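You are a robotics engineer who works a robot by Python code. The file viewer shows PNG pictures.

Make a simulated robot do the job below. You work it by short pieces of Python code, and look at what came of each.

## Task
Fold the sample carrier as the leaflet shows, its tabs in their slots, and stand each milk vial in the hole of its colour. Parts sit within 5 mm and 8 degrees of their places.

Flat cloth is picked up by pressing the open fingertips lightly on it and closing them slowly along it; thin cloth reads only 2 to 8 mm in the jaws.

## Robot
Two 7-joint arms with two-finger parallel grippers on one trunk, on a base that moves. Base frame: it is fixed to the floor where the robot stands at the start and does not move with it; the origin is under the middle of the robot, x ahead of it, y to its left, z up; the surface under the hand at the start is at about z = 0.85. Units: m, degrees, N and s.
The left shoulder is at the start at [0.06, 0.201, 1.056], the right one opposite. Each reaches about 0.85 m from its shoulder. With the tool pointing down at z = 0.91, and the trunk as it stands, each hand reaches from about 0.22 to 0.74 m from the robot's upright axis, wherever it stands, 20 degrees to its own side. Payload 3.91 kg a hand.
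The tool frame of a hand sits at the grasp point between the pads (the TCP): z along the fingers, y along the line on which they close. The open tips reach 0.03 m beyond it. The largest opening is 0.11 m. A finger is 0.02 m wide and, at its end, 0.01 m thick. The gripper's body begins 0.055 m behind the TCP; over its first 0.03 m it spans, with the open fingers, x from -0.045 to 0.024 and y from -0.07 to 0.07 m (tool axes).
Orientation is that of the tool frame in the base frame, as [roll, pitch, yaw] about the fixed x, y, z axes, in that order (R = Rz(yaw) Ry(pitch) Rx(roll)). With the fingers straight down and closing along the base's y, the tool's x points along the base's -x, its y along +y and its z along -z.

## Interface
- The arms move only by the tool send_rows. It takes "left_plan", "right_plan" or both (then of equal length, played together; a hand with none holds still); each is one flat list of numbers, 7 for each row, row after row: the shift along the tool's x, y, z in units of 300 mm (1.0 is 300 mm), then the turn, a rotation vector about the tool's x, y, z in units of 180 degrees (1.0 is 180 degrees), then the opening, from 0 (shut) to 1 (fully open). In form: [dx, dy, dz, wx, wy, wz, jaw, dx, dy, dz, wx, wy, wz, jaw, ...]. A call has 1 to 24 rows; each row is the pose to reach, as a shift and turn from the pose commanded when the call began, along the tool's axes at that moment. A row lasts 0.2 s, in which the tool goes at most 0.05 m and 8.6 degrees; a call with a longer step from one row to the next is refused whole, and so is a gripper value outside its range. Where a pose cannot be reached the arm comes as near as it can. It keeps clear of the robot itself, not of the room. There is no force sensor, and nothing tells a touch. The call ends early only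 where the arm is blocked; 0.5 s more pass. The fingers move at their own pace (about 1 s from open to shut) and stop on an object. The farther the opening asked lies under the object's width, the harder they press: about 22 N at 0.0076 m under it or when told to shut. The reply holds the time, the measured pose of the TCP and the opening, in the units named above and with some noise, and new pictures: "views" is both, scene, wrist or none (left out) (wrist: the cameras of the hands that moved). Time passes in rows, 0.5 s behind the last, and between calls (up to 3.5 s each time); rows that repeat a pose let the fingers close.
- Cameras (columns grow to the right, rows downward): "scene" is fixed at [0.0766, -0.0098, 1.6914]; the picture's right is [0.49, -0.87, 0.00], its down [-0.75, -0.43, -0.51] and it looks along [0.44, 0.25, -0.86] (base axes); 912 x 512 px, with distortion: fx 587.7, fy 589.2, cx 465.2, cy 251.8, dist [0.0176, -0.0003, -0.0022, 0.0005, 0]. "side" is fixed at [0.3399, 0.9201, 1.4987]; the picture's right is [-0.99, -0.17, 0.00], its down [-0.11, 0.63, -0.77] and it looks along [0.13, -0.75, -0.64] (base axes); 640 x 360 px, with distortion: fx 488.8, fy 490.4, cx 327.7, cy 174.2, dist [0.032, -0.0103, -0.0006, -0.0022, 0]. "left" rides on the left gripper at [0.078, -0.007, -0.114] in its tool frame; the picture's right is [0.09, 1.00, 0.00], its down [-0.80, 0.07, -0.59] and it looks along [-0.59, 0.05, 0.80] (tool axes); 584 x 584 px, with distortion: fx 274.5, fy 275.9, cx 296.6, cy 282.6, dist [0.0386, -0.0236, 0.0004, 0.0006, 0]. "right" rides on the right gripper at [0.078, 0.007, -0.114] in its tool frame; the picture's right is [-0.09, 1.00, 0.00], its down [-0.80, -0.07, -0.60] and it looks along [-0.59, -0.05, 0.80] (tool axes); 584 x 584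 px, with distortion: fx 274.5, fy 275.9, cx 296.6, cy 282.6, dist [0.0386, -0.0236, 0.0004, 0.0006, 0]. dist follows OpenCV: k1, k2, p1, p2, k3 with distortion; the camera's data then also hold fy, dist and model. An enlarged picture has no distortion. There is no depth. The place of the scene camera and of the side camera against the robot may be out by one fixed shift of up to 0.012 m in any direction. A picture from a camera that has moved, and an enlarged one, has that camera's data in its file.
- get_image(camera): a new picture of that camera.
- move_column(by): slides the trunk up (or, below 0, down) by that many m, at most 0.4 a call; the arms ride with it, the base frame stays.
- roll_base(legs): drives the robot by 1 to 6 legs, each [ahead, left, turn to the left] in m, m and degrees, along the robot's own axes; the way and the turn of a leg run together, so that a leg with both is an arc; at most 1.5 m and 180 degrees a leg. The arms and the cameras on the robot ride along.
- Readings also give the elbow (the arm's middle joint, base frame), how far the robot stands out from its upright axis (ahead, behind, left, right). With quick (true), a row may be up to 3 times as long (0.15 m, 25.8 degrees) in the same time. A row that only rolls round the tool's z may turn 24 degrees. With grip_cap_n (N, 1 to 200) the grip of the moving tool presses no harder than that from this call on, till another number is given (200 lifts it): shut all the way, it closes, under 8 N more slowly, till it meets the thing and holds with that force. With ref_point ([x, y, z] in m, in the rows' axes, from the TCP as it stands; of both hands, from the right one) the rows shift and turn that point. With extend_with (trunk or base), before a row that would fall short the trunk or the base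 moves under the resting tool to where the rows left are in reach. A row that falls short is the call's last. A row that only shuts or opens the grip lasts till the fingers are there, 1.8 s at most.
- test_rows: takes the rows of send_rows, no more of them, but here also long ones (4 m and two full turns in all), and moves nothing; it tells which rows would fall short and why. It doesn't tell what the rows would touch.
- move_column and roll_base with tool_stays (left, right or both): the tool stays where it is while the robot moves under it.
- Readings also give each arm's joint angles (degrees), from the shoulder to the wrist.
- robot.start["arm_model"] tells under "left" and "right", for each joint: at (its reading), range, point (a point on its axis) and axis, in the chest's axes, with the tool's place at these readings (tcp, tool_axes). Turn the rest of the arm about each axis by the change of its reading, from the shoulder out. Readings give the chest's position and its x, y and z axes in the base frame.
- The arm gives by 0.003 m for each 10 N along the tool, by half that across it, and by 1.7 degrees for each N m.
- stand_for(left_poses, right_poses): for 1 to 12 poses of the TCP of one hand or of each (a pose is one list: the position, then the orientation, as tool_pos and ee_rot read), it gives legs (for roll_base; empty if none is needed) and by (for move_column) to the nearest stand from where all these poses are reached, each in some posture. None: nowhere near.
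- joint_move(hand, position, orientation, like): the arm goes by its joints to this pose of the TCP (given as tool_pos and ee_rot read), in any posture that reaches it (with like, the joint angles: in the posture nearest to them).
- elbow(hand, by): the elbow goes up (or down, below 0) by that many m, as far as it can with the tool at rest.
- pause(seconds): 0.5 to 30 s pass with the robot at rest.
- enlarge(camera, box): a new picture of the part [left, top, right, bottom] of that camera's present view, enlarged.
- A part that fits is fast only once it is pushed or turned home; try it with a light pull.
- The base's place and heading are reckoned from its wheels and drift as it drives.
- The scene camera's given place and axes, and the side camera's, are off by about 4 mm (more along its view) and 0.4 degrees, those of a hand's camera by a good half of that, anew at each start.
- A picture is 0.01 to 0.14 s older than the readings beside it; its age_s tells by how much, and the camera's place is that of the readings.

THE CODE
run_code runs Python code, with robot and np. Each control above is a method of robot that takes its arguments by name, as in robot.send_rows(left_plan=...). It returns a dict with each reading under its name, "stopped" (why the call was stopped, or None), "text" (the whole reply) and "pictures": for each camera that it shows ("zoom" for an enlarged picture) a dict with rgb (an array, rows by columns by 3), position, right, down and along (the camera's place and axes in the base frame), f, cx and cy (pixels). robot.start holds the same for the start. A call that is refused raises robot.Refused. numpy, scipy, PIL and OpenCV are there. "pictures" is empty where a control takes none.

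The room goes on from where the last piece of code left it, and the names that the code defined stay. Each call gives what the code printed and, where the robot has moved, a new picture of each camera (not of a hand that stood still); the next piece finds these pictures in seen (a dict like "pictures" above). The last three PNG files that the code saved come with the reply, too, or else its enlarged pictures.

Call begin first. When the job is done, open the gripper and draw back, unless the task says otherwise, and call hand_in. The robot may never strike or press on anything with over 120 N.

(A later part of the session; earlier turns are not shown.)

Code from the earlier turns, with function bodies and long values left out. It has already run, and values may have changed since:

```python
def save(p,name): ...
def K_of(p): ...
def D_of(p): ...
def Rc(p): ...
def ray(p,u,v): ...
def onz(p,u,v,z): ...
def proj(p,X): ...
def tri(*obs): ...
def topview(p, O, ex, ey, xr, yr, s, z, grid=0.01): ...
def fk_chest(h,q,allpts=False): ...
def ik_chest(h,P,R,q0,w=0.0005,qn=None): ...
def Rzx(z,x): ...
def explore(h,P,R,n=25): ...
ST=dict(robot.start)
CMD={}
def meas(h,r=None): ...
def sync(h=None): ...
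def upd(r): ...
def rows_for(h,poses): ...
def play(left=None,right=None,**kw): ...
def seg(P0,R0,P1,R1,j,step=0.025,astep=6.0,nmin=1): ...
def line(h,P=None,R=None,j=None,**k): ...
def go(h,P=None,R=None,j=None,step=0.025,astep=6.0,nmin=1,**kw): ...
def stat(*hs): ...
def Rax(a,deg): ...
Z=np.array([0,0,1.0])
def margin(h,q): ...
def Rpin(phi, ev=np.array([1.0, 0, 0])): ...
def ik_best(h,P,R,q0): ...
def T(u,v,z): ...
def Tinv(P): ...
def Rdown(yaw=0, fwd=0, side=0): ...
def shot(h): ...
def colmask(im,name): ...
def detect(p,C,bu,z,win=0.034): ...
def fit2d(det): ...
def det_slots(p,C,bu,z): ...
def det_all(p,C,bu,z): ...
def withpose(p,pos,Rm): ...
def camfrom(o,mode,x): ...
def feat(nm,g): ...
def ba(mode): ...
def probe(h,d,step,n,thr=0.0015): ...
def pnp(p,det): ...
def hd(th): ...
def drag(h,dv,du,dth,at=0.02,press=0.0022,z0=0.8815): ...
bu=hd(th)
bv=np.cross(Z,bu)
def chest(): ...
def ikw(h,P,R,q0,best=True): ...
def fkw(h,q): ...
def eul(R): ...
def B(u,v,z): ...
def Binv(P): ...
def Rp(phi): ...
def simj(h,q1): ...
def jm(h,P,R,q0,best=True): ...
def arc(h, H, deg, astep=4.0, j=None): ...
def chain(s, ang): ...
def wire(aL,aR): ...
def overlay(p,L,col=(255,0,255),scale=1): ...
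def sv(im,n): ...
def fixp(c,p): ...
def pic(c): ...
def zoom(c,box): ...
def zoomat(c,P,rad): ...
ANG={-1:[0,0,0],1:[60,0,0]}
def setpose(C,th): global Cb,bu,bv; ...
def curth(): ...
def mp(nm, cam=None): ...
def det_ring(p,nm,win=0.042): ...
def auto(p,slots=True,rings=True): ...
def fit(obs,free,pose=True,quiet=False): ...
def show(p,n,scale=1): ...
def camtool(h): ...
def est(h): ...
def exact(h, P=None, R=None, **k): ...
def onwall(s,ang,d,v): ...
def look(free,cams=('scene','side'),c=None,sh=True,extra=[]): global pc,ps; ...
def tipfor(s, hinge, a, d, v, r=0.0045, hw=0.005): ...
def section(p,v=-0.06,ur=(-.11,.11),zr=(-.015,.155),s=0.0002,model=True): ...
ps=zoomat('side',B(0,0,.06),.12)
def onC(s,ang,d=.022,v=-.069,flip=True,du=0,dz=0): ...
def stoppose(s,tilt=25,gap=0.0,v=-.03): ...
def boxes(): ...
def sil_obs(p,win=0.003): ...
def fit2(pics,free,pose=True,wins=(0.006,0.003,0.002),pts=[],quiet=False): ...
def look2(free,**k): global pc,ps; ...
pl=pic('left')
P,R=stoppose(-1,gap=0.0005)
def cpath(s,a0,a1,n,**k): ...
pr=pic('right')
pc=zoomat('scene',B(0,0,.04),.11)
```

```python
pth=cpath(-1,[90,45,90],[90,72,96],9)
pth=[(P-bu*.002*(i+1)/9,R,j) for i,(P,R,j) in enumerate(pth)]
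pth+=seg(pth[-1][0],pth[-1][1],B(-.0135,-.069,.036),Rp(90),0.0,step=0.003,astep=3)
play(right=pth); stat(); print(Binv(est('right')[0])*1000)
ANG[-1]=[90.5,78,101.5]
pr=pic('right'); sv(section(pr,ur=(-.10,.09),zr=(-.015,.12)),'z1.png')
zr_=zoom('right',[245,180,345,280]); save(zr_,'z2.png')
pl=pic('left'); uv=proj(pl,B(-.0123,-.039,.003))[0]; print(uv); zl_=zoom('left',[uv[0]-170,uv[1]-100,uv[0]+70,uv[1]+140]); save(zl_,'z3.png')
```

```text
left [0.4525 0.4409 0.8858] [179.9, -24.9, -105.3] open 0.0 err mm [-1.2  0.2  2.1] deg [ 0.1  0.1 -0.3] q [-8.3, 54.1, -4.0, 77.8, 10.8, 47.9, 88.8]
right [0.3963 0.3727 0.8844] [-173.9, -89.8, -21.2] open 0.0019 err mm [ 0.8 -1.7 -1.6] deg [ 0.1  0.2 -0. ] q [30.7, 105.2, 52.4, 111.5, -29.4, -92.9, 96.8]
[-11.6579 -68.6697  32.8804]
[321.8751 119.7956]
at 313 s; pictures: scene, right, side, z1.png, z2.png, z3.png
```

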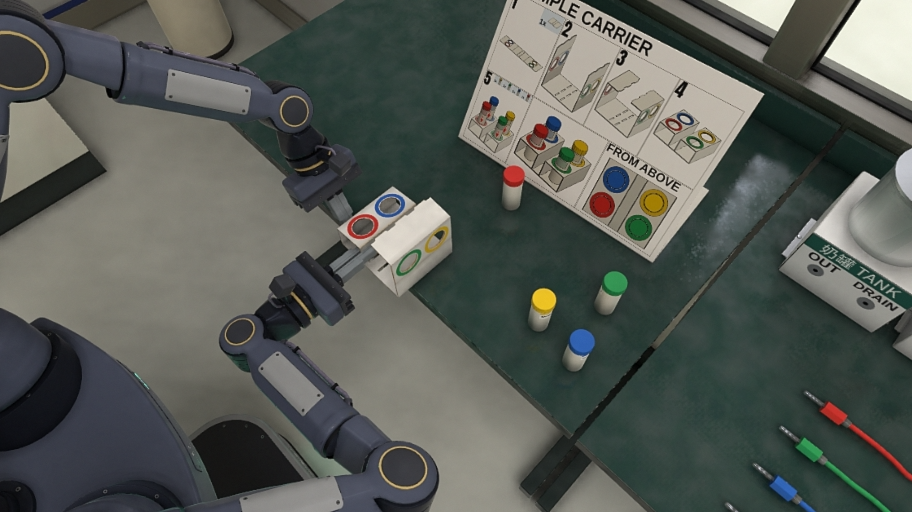

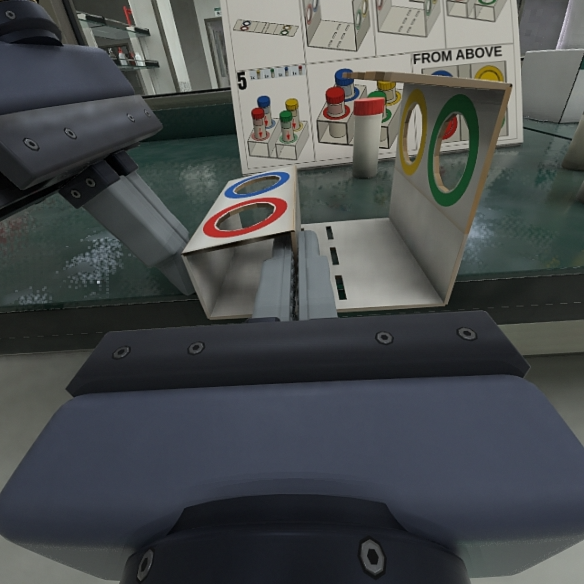

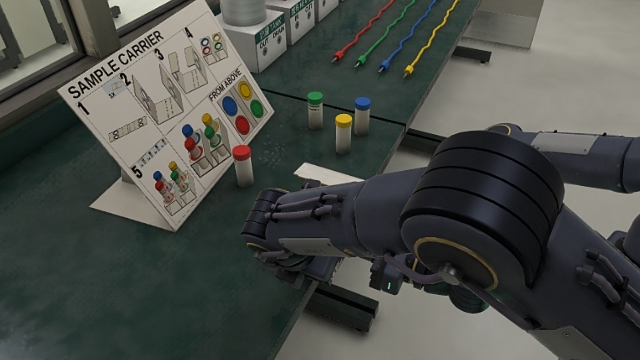

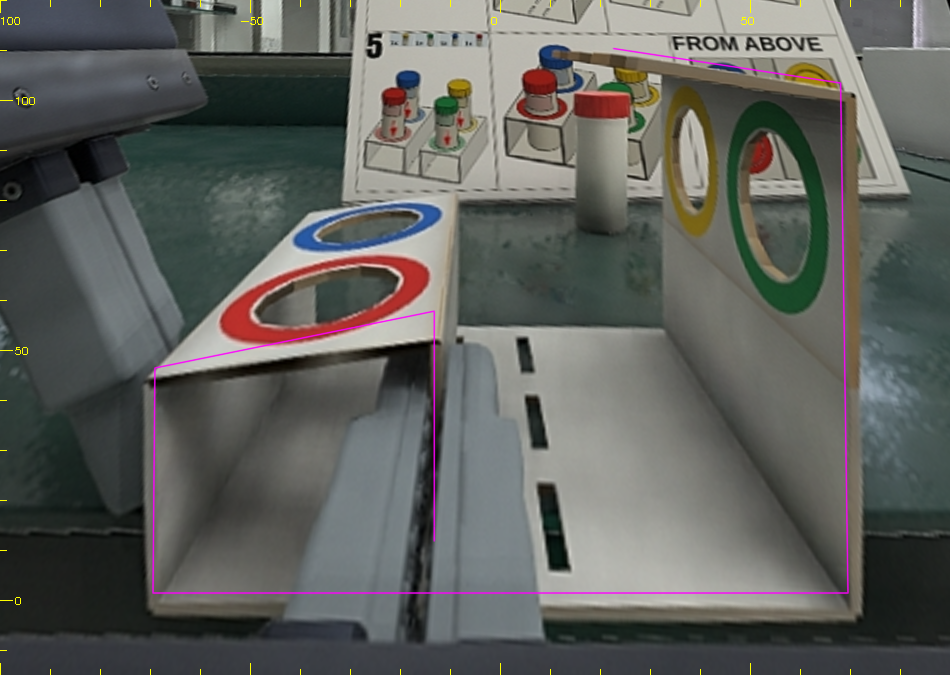

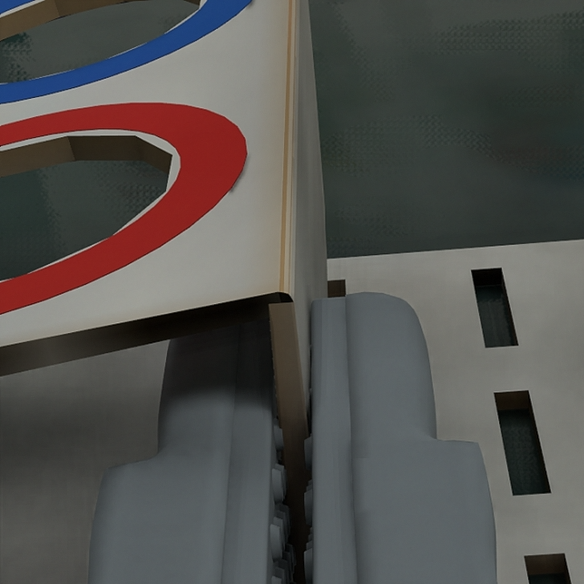

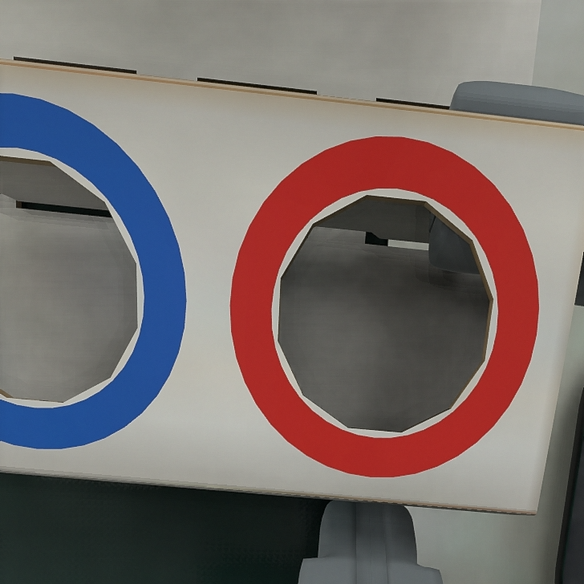

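```python
def peek(hp,hs,s,box):
    a=zoom(hp,box); pl=pic(hs); uv=proj(pl,B(s*.0123,-.036,.003))[0]; uv2=proj(pl,B(s*.0123,.04,.003))[0]
    b=zoom(hs,[uv[0]-49,uv[1]-49,uv[0]+49,uv[1]+49]); c=zoom(hs,[uv2[0]-49,uv2[1]-49,uv2[0]+49,uv2[1]+49])
    br=lambda p: np.clip(255*(np.asarray(p['rgb'])/255.)**0.7,0,255).astype(np.uint8)
    sv(np.hstack([br(a),br(b)[:,:],br(c)[:,:]]),'z1.png'); return a,b,c
go('right',CMD['right'][0]+bu*.0012-Z*.003,nmin=2); stat('right'); print(Binv(est('right')[0])*1000)
a,b,c=peek('right','left',-1,[250,180,348,278])
```

```text
right [0.3944 0.3733 0.8796] [-159.6, -89.7, -35.5] open 0.0019 err mm [-0.8  0.  -3.4] deg [ 0.2  0.2 -0. ] q [30.9, 105.4, 52.0, 111.3, -29.8, -92.7, 97.2]
[-10.1814 -69.333   30.6327]
at 314 s; pictures: scene, right, side, z1.png
```

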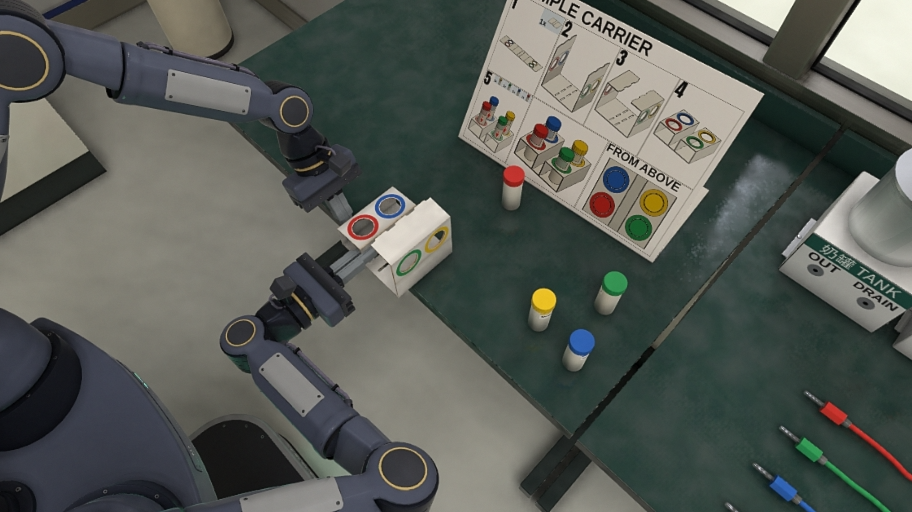

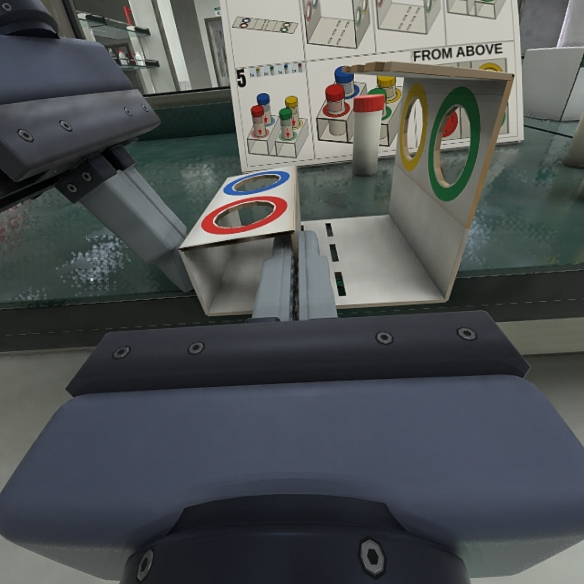

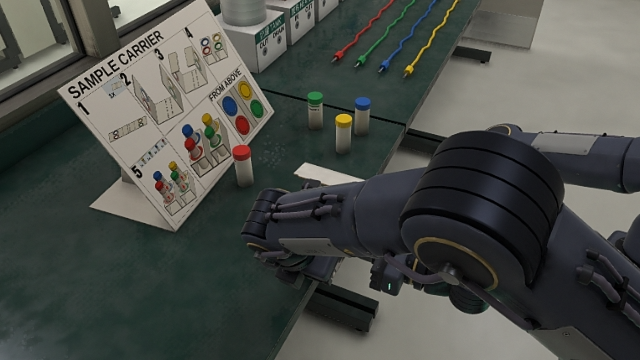

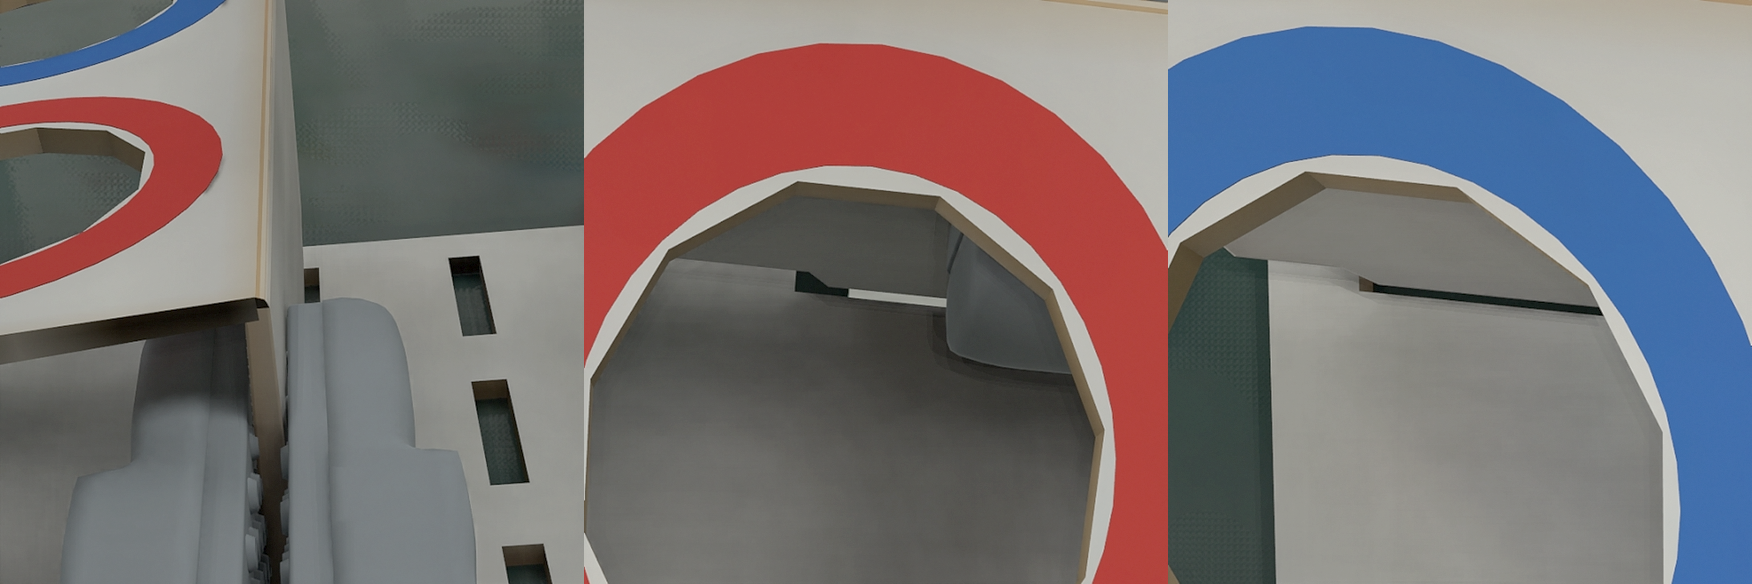

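```python
go('right',CMD['right'][0]+bu*.0011-Z*.0005,nmin=2); stat('right'); print(Binv(est('right')[0])*1000)
a,b,c=peek('right','left',-1,[250,180,348,278])
```

```text
right [0.3957 0.3736 0.8801] [179.5, -89.7, -14.6] open 0.0019 err mm [ 0.8  1.4 -2.4] deg [ 0.1  0.3 -0. ] q [31.1, 105.4, 51.9, 111.3, -29.9, -92.5, 97.2]
[-10.5692 -69.4129  29.7608]
at 315 s; pictures: scene, right, side, z1.png
```

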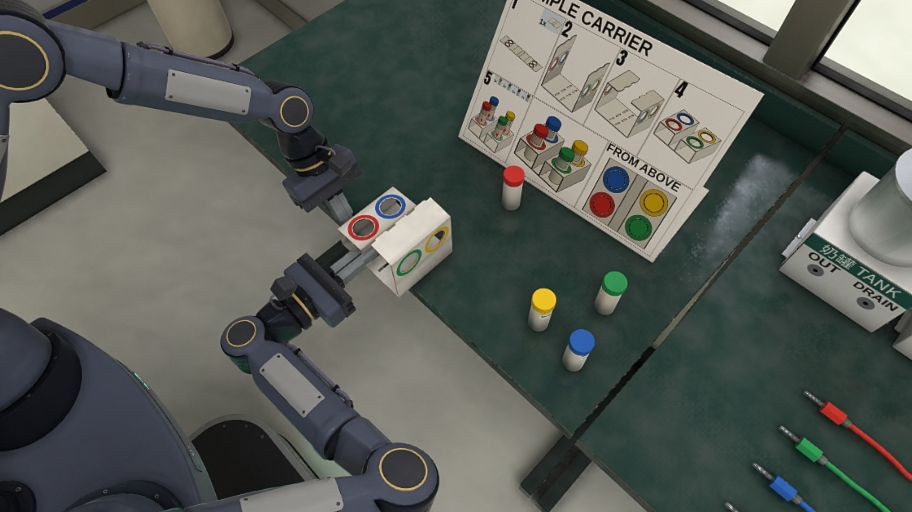

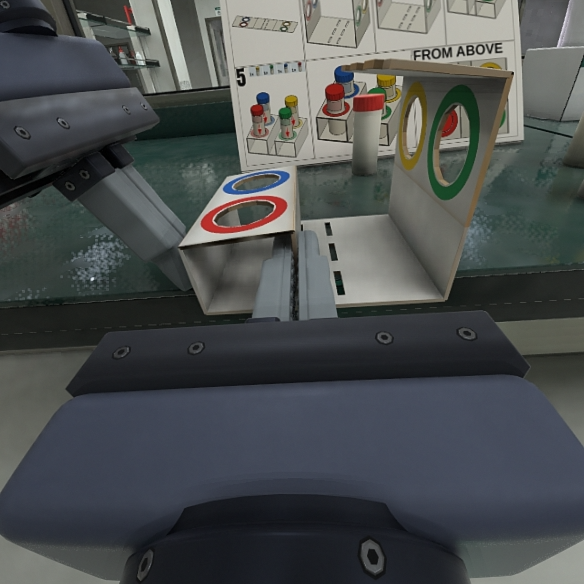

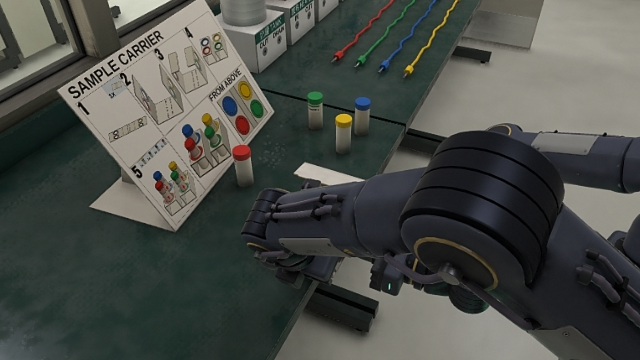

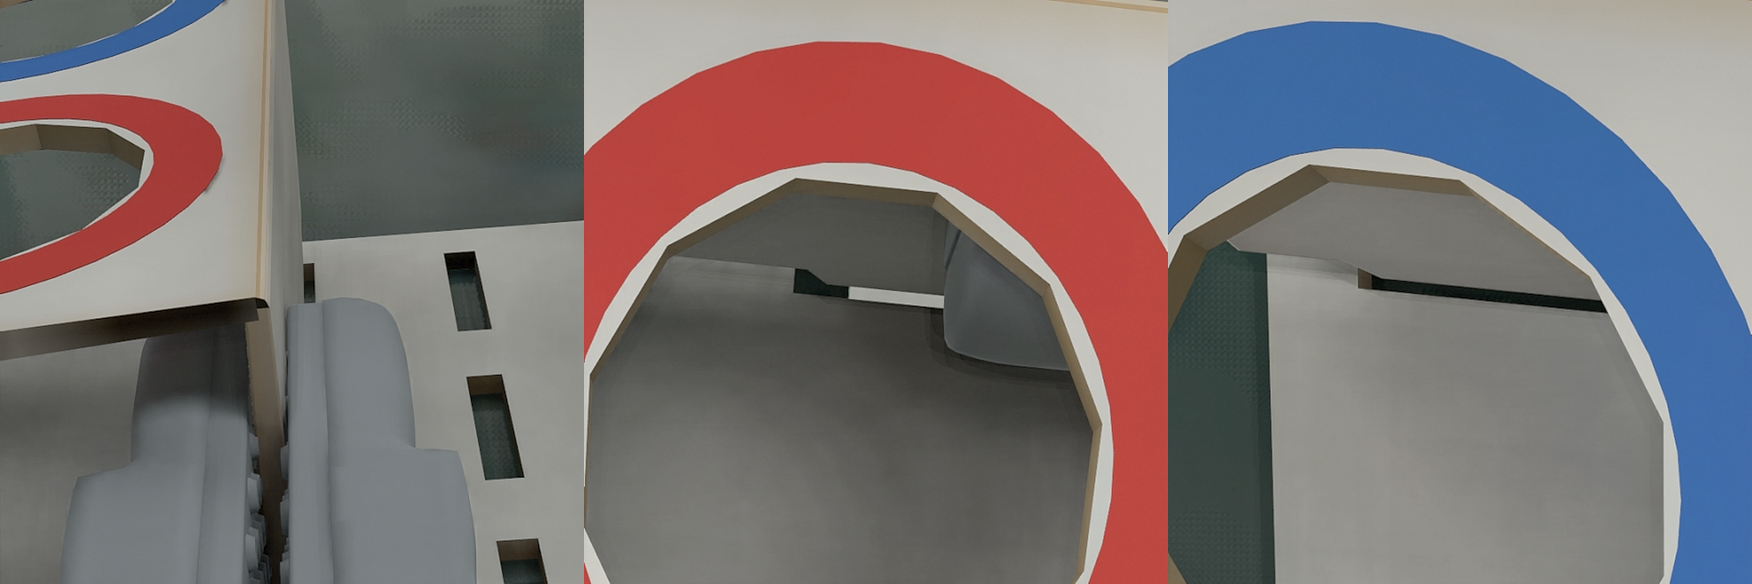

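```python
go('right',CMD['right'][0]+bu*.0003-Z*.0035,nmin=3); stat('right'); print(Binv(est('right')[0])*1000)
a,b,c=peek('right','left',-1,[250,180,348,278])
ANG[-1]=[90,90,90]
pr=pic('right'); sv(section(pr,ur=(-.10,.09),zr=(-.015,.12)),'z2.png')
```

```text
right [0.3957 0.3705 0.8775] [-176.5, -89.8, -18.5] open 0.0019 err mm [ 0.9 -1.4 -1.5] deg [0.1 0.2 0.1] q [31.3, 105.5, 51.6, 111.1, -30.1, -92.4, 97.5]
[ -8.6459 -68.4718  26.957 ]
at 315 s; pictures: scene, right, side, z1.png, z2.png
```

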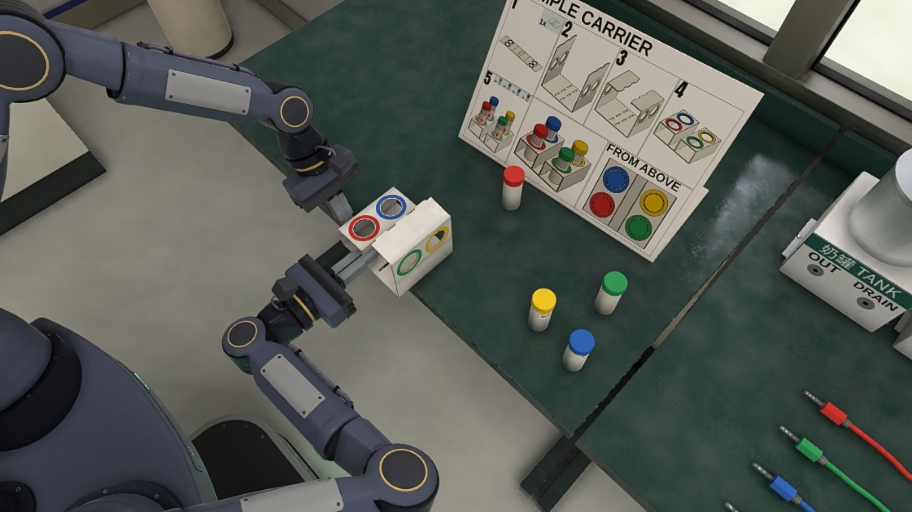

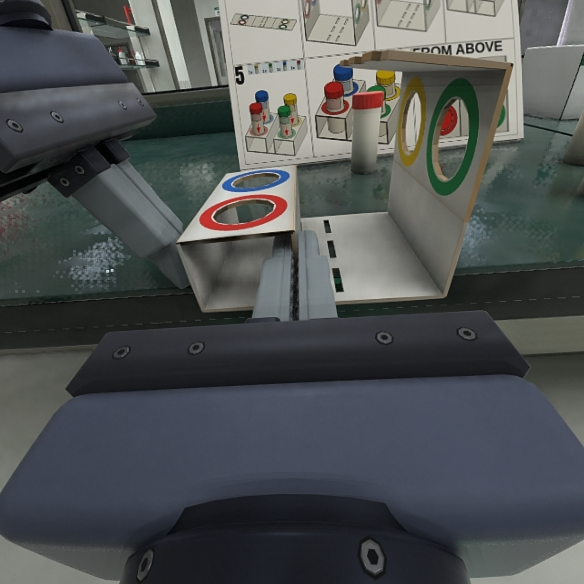

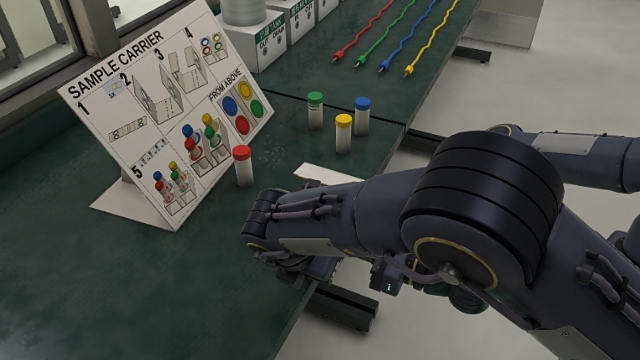

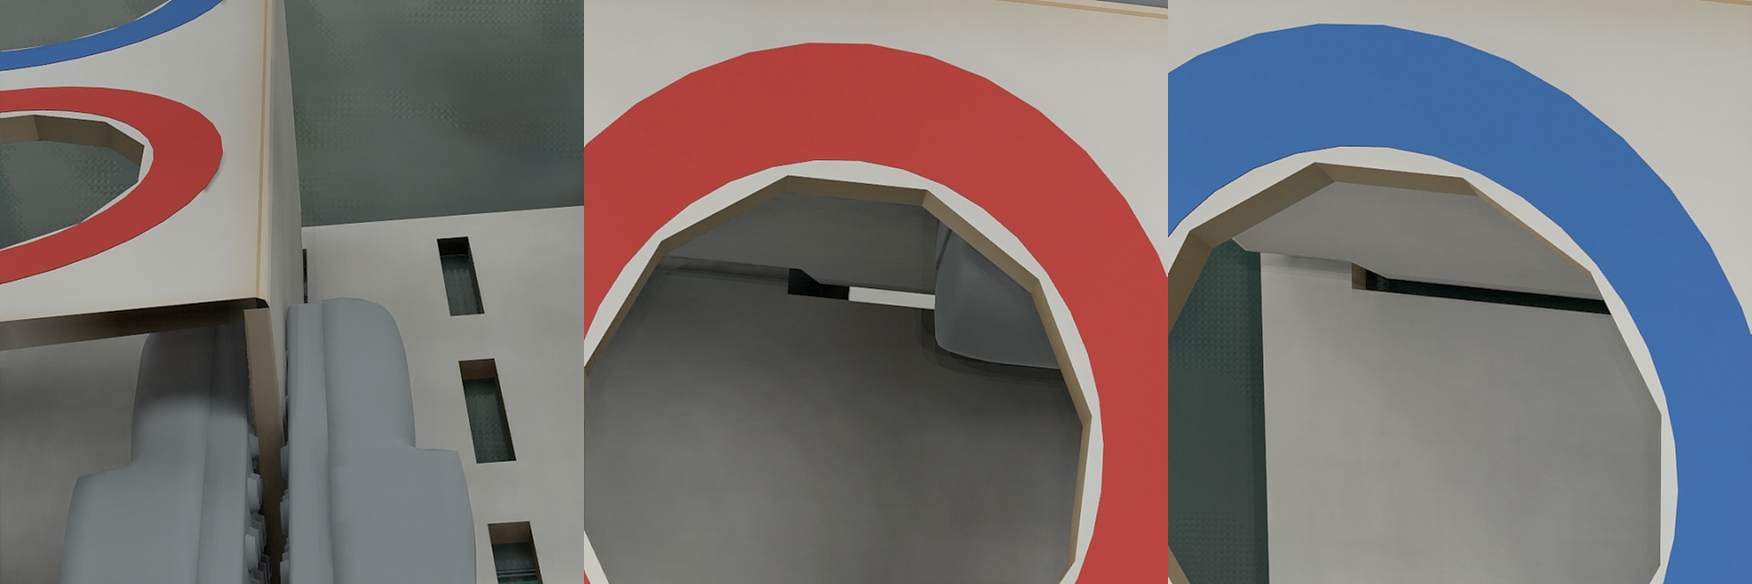

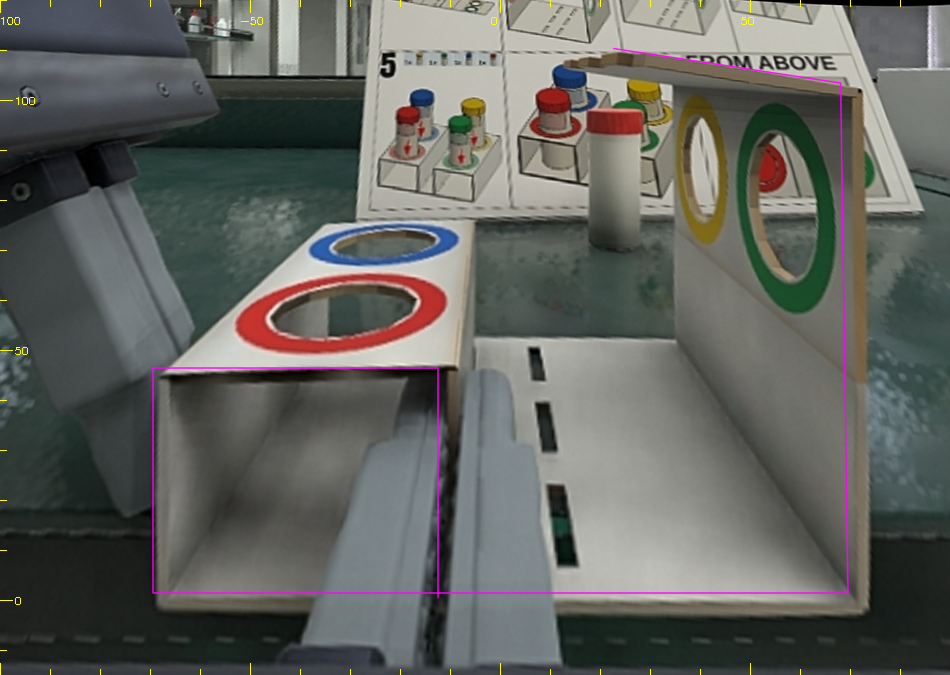

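```python
go('right',CMD['right'][0]-Z*.0025,nmin=3); stat('right'); print(Binv(est('right')[0])*1000)
a,b,c=peek('right','left',-1,[250,180,348,278])
pr=pic('right'); sv(section(pr,ur=(-.10,.09),zr=(-.015,.12)),'z2.png')
```

```text
right [0.3961 0.3709 0.8781] [-48.4, -89.6, -146.9] open 0.0019 err mm [ 1.3 -1.   1.6] deg [ 0.2 -0.3 -0.2] q [31.3, 105.9, 51.3, 110.6, -30.9, -92.5, 98.0]
[ -9.6977 -67.8369  26.1478]
at 316 s; pictures: scene, right, side, z1.png, z2.png
```

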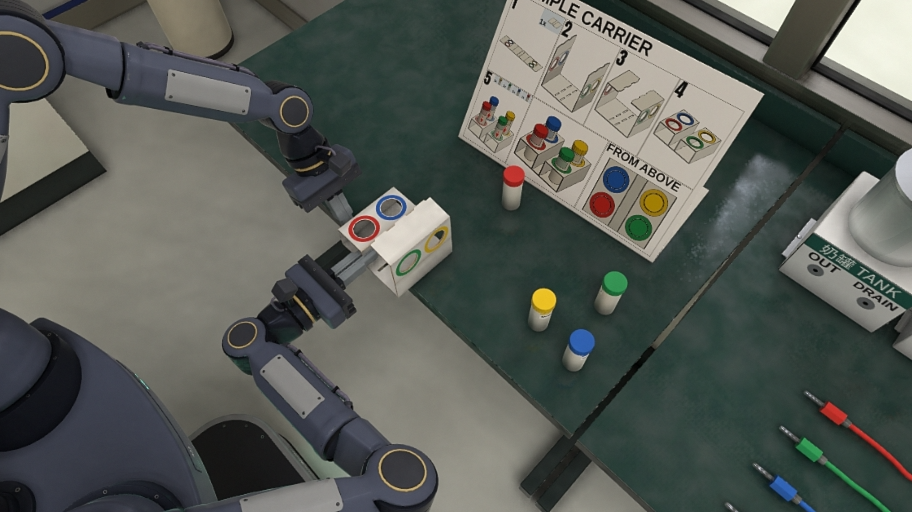

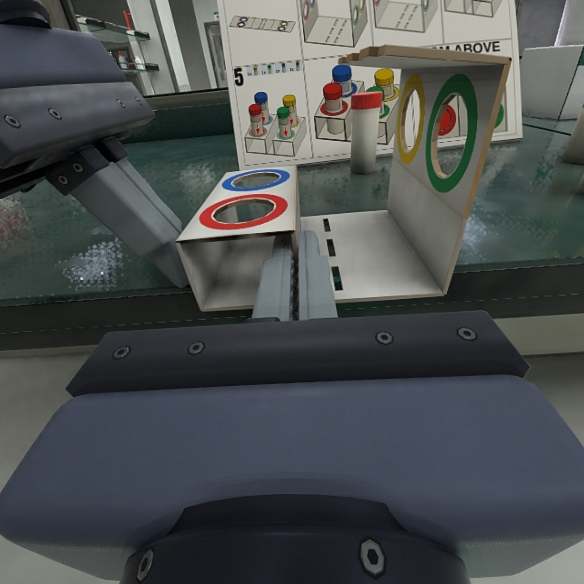

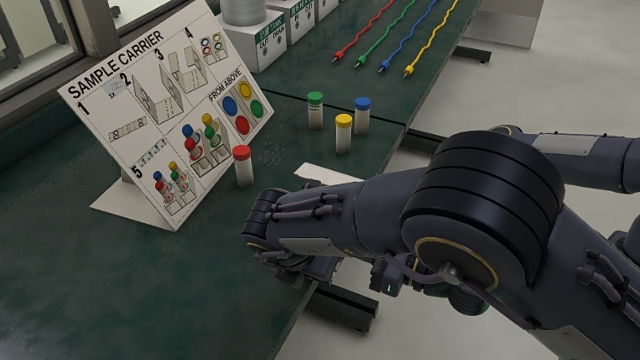

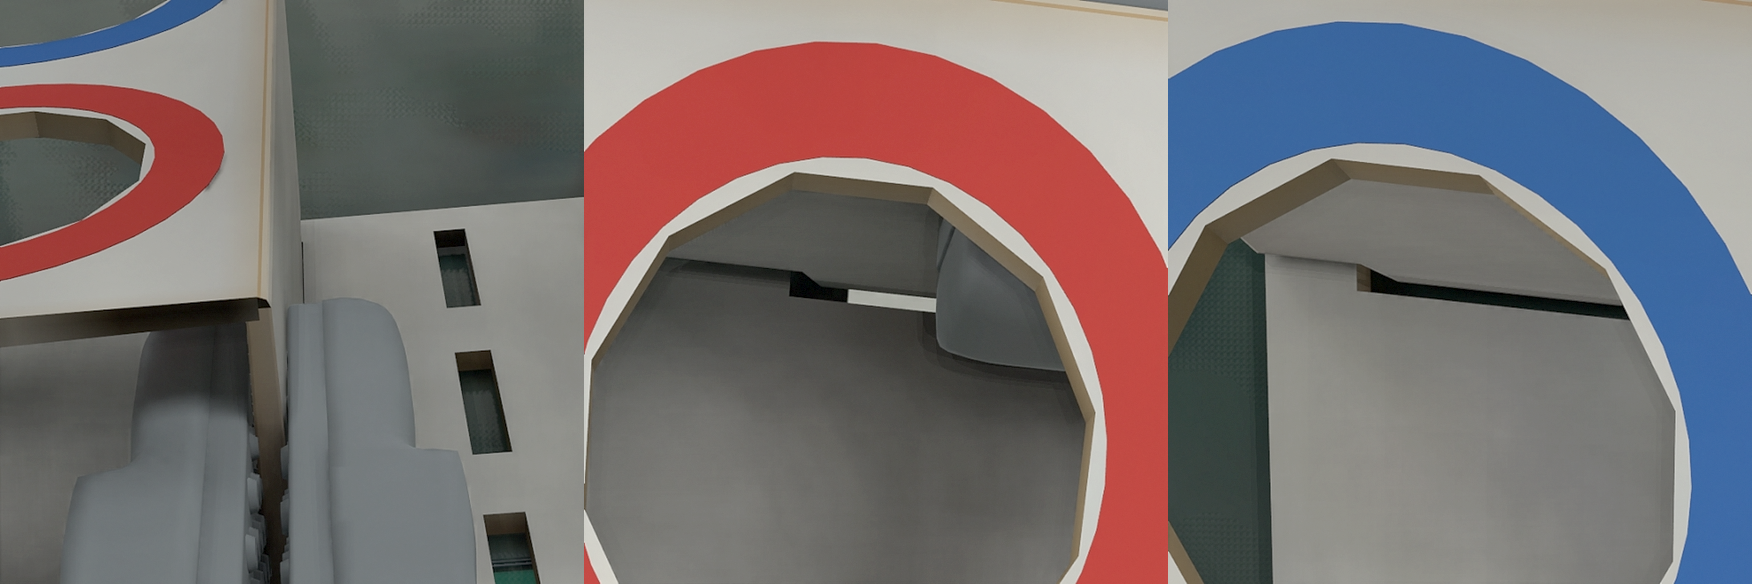

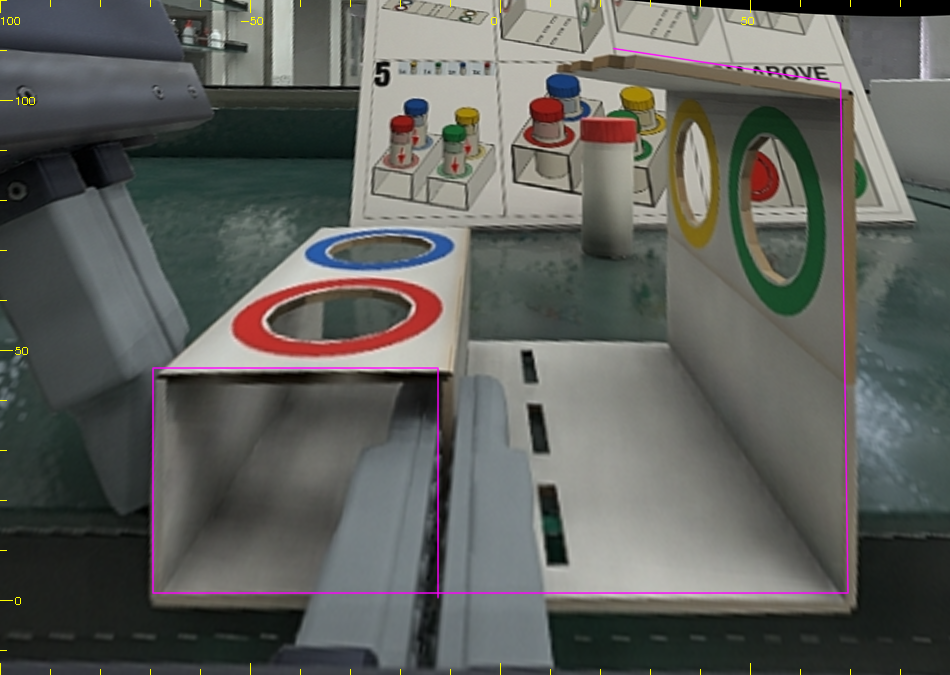

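```python
go('right',j=0.07); go('right',nmin=3); stat('right')
a,b,c=peek('right','left',-1,[250,180,348,278])
pr=pic('right'); sv(section(pr,ur=(-.10,.09),zr=(-.015,.12)),'z2.png')
```

```text
right [0.3959 0.3735 0.8753] [158.2, -89.8, 7.0] open 0.0081 err mm [ 1.1  1.6 -1.2] deg [-0.   0.2  0.3] q [31.3, 105.8, 51.1, 110.7, -30.6, -92.2, 97.9]
at 318 s; pictures: scene, right, side, z1.png, z2.png
```

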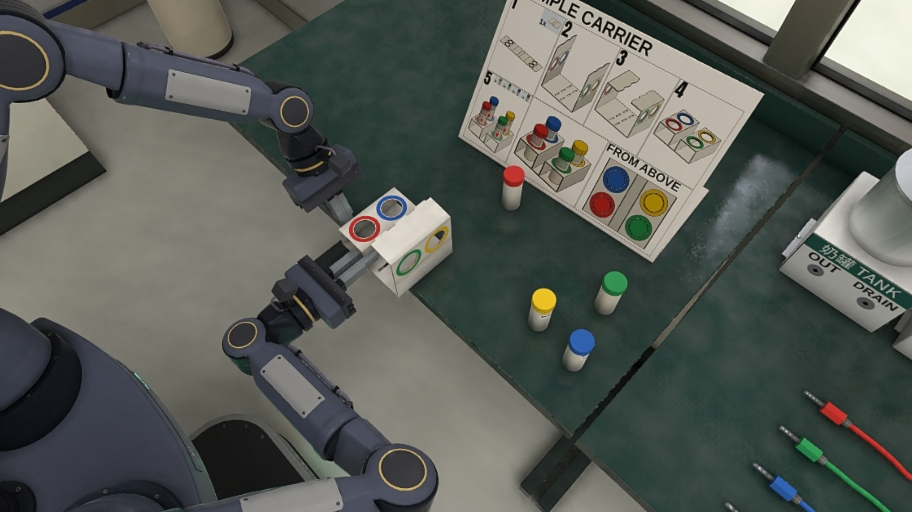

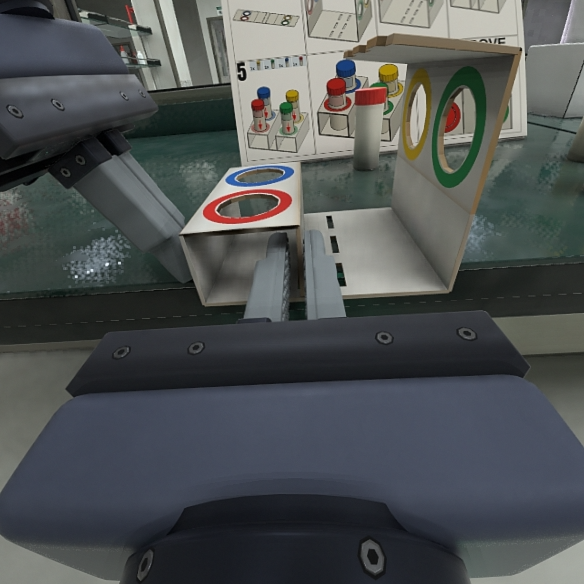

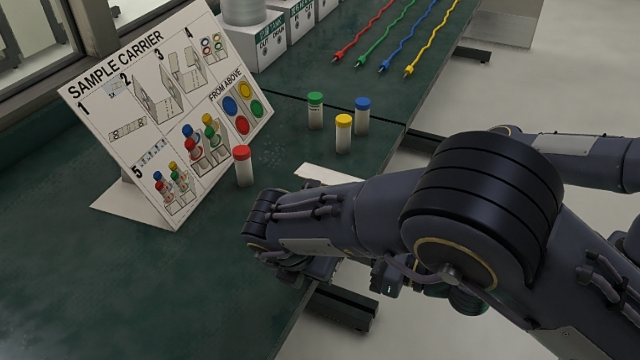

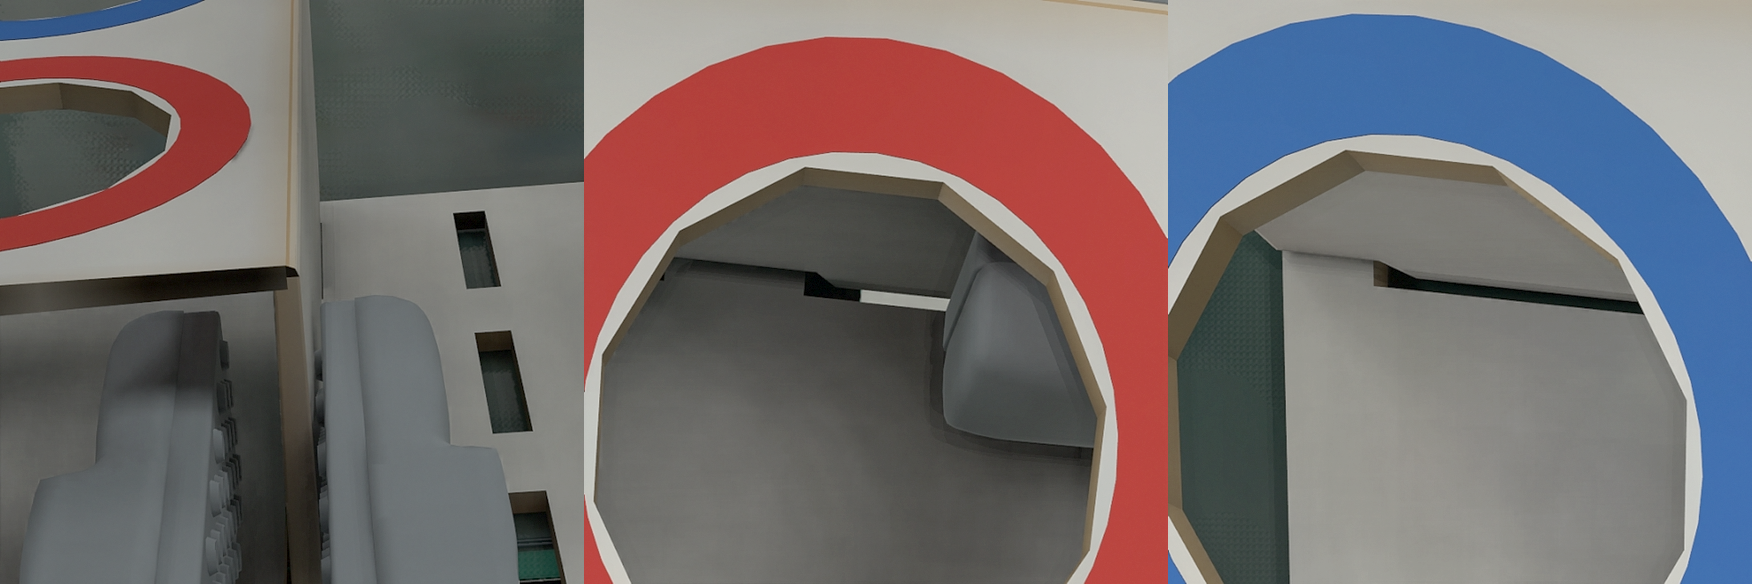

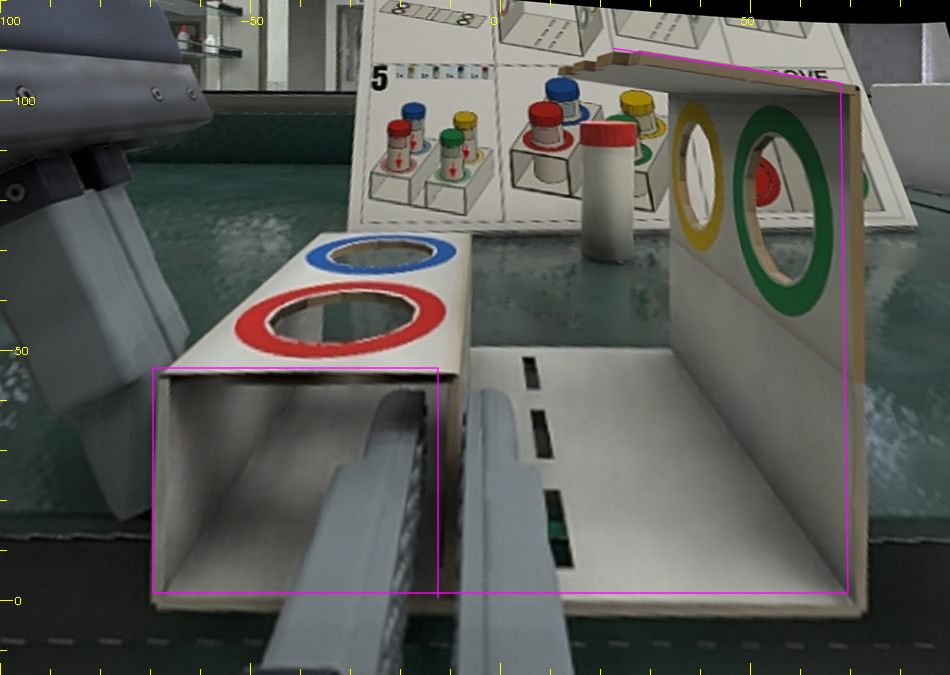

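```python
go('left',CMD['left'][0]-bu*.006,step=0.002)
go('right',j=0.12); go('right',nmin=2); go('right',j=0.2); go('right',nmin=4); stat('right')
a,b,c=peek('right','left',-1,[250,180,348,278])
pr=pic('right'); sv(section(pr,ur=(-.10,.09),zr=(-.015,.12)),'z2.png')
```

```text
right [0.3954 0.374  0.8751] [-79.3, -89.7, -115.6] open 0.0218 err mm [ 0.6  2.1 -1.4] deg [ 0.3 -0.1  0.2] q [31.2, 106.0, 51.1, 110.6, -30.9, -92.2, 98.2]
at 322 s; pictures: scene, right, left, side, z1.png, z2.png
```

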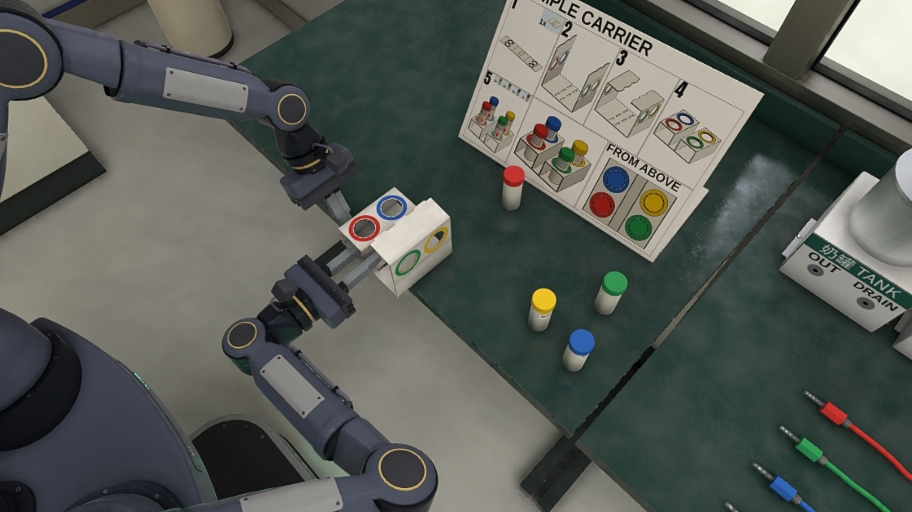

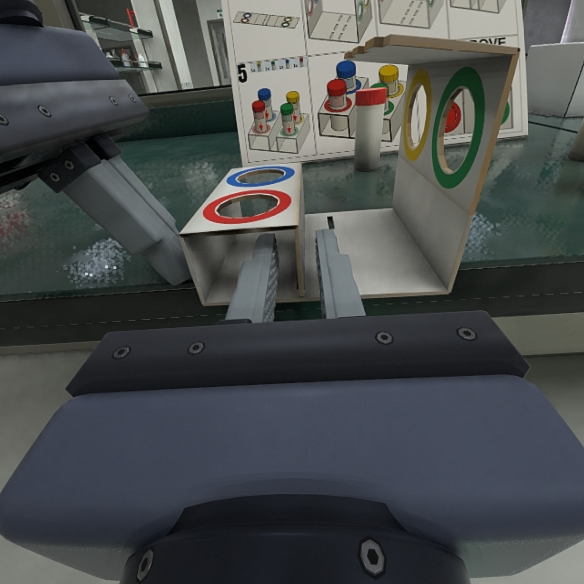

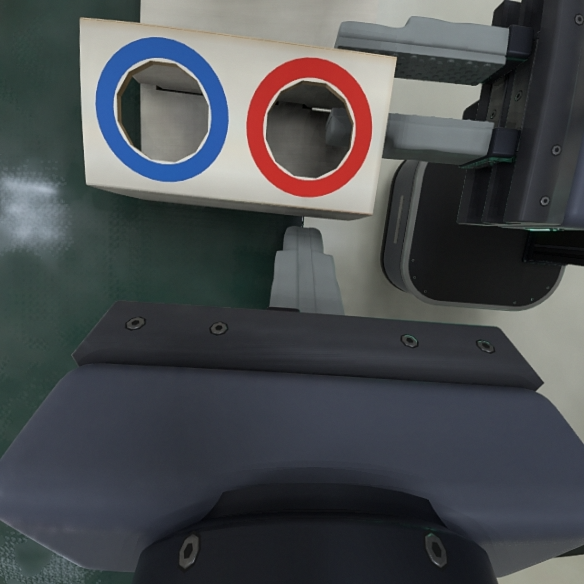

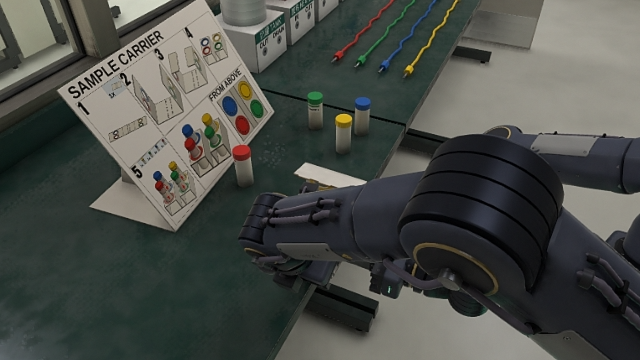

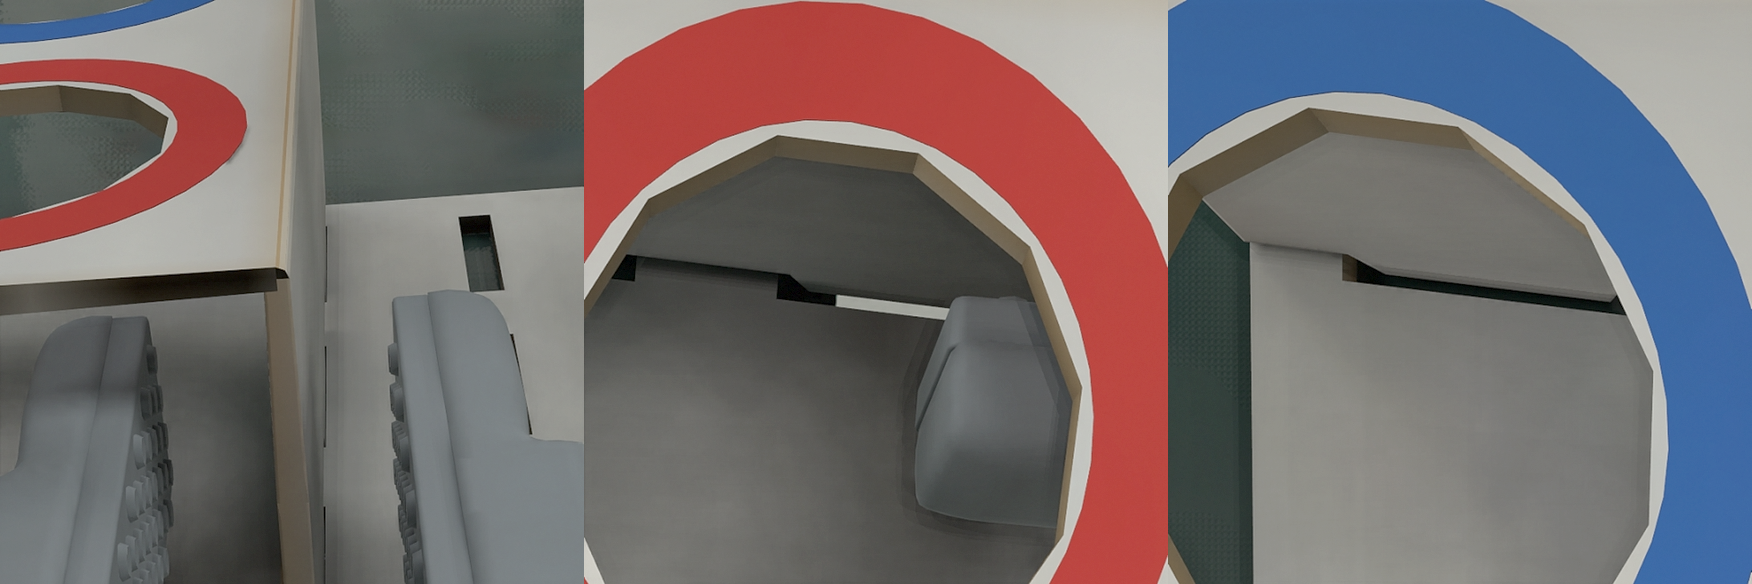

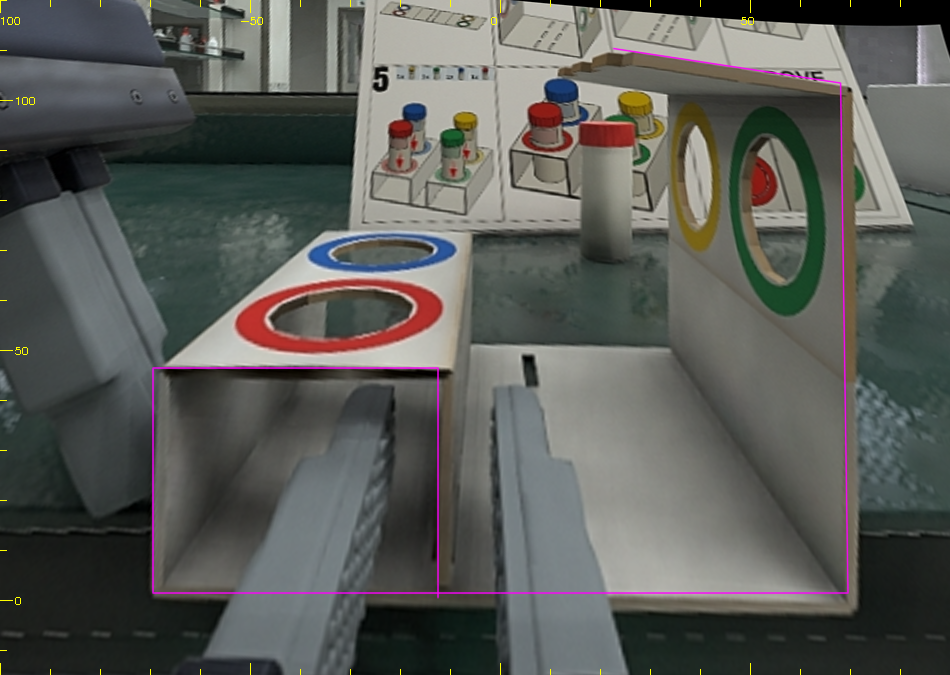

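```python
go('right',CMD['right'][0]+Z*.002+bu*.001); go('right',j=0.0); go('right',nmin=1)
go('right',CMD['right'][0]+Z*.004,nmin=3); go('right',nmin=3); stat('right')
a,b,c=peek('right','left',-1,[250,180,348,278])
pr=pic('right'); sv(section(pr,ur=(-.10,.09),zr=(-.015,.12)),'z2.png')
go('right',CMD['right'][0]-Z*.0045,nmin=3); go('right',j=0.15); go('right',nmin=2)
go('right',CMD['right'][0]-bv*.045,step=0.008)
go('left',CMD['left'][0]-bu*.03+Z*.03,step=0.01); go('left',T(-0.22,0.0,0.20),Rax(Z,90)@Rdown()); go('left',T(-0.27,-0.16,0.22),Rdown())
pr=pic('right'); sv(section(pr,ur=(-.10,.09),zr=(-.015,.12)),'z3.png')
```

```text
right [0.3946 0.3725 0.8802] [-94.4, -89.6, -100.4] open 0.0022 err mm [ 0.   1.5 -2.3] deg [ 0.4 -0.1  0.3] q [31.4, 105.5, 51.6, 111.5, -30.4, -92.3, 97.6]
at 337 s; pictures: scene, right, left, side, z1.png, z2.png, z3.png
```

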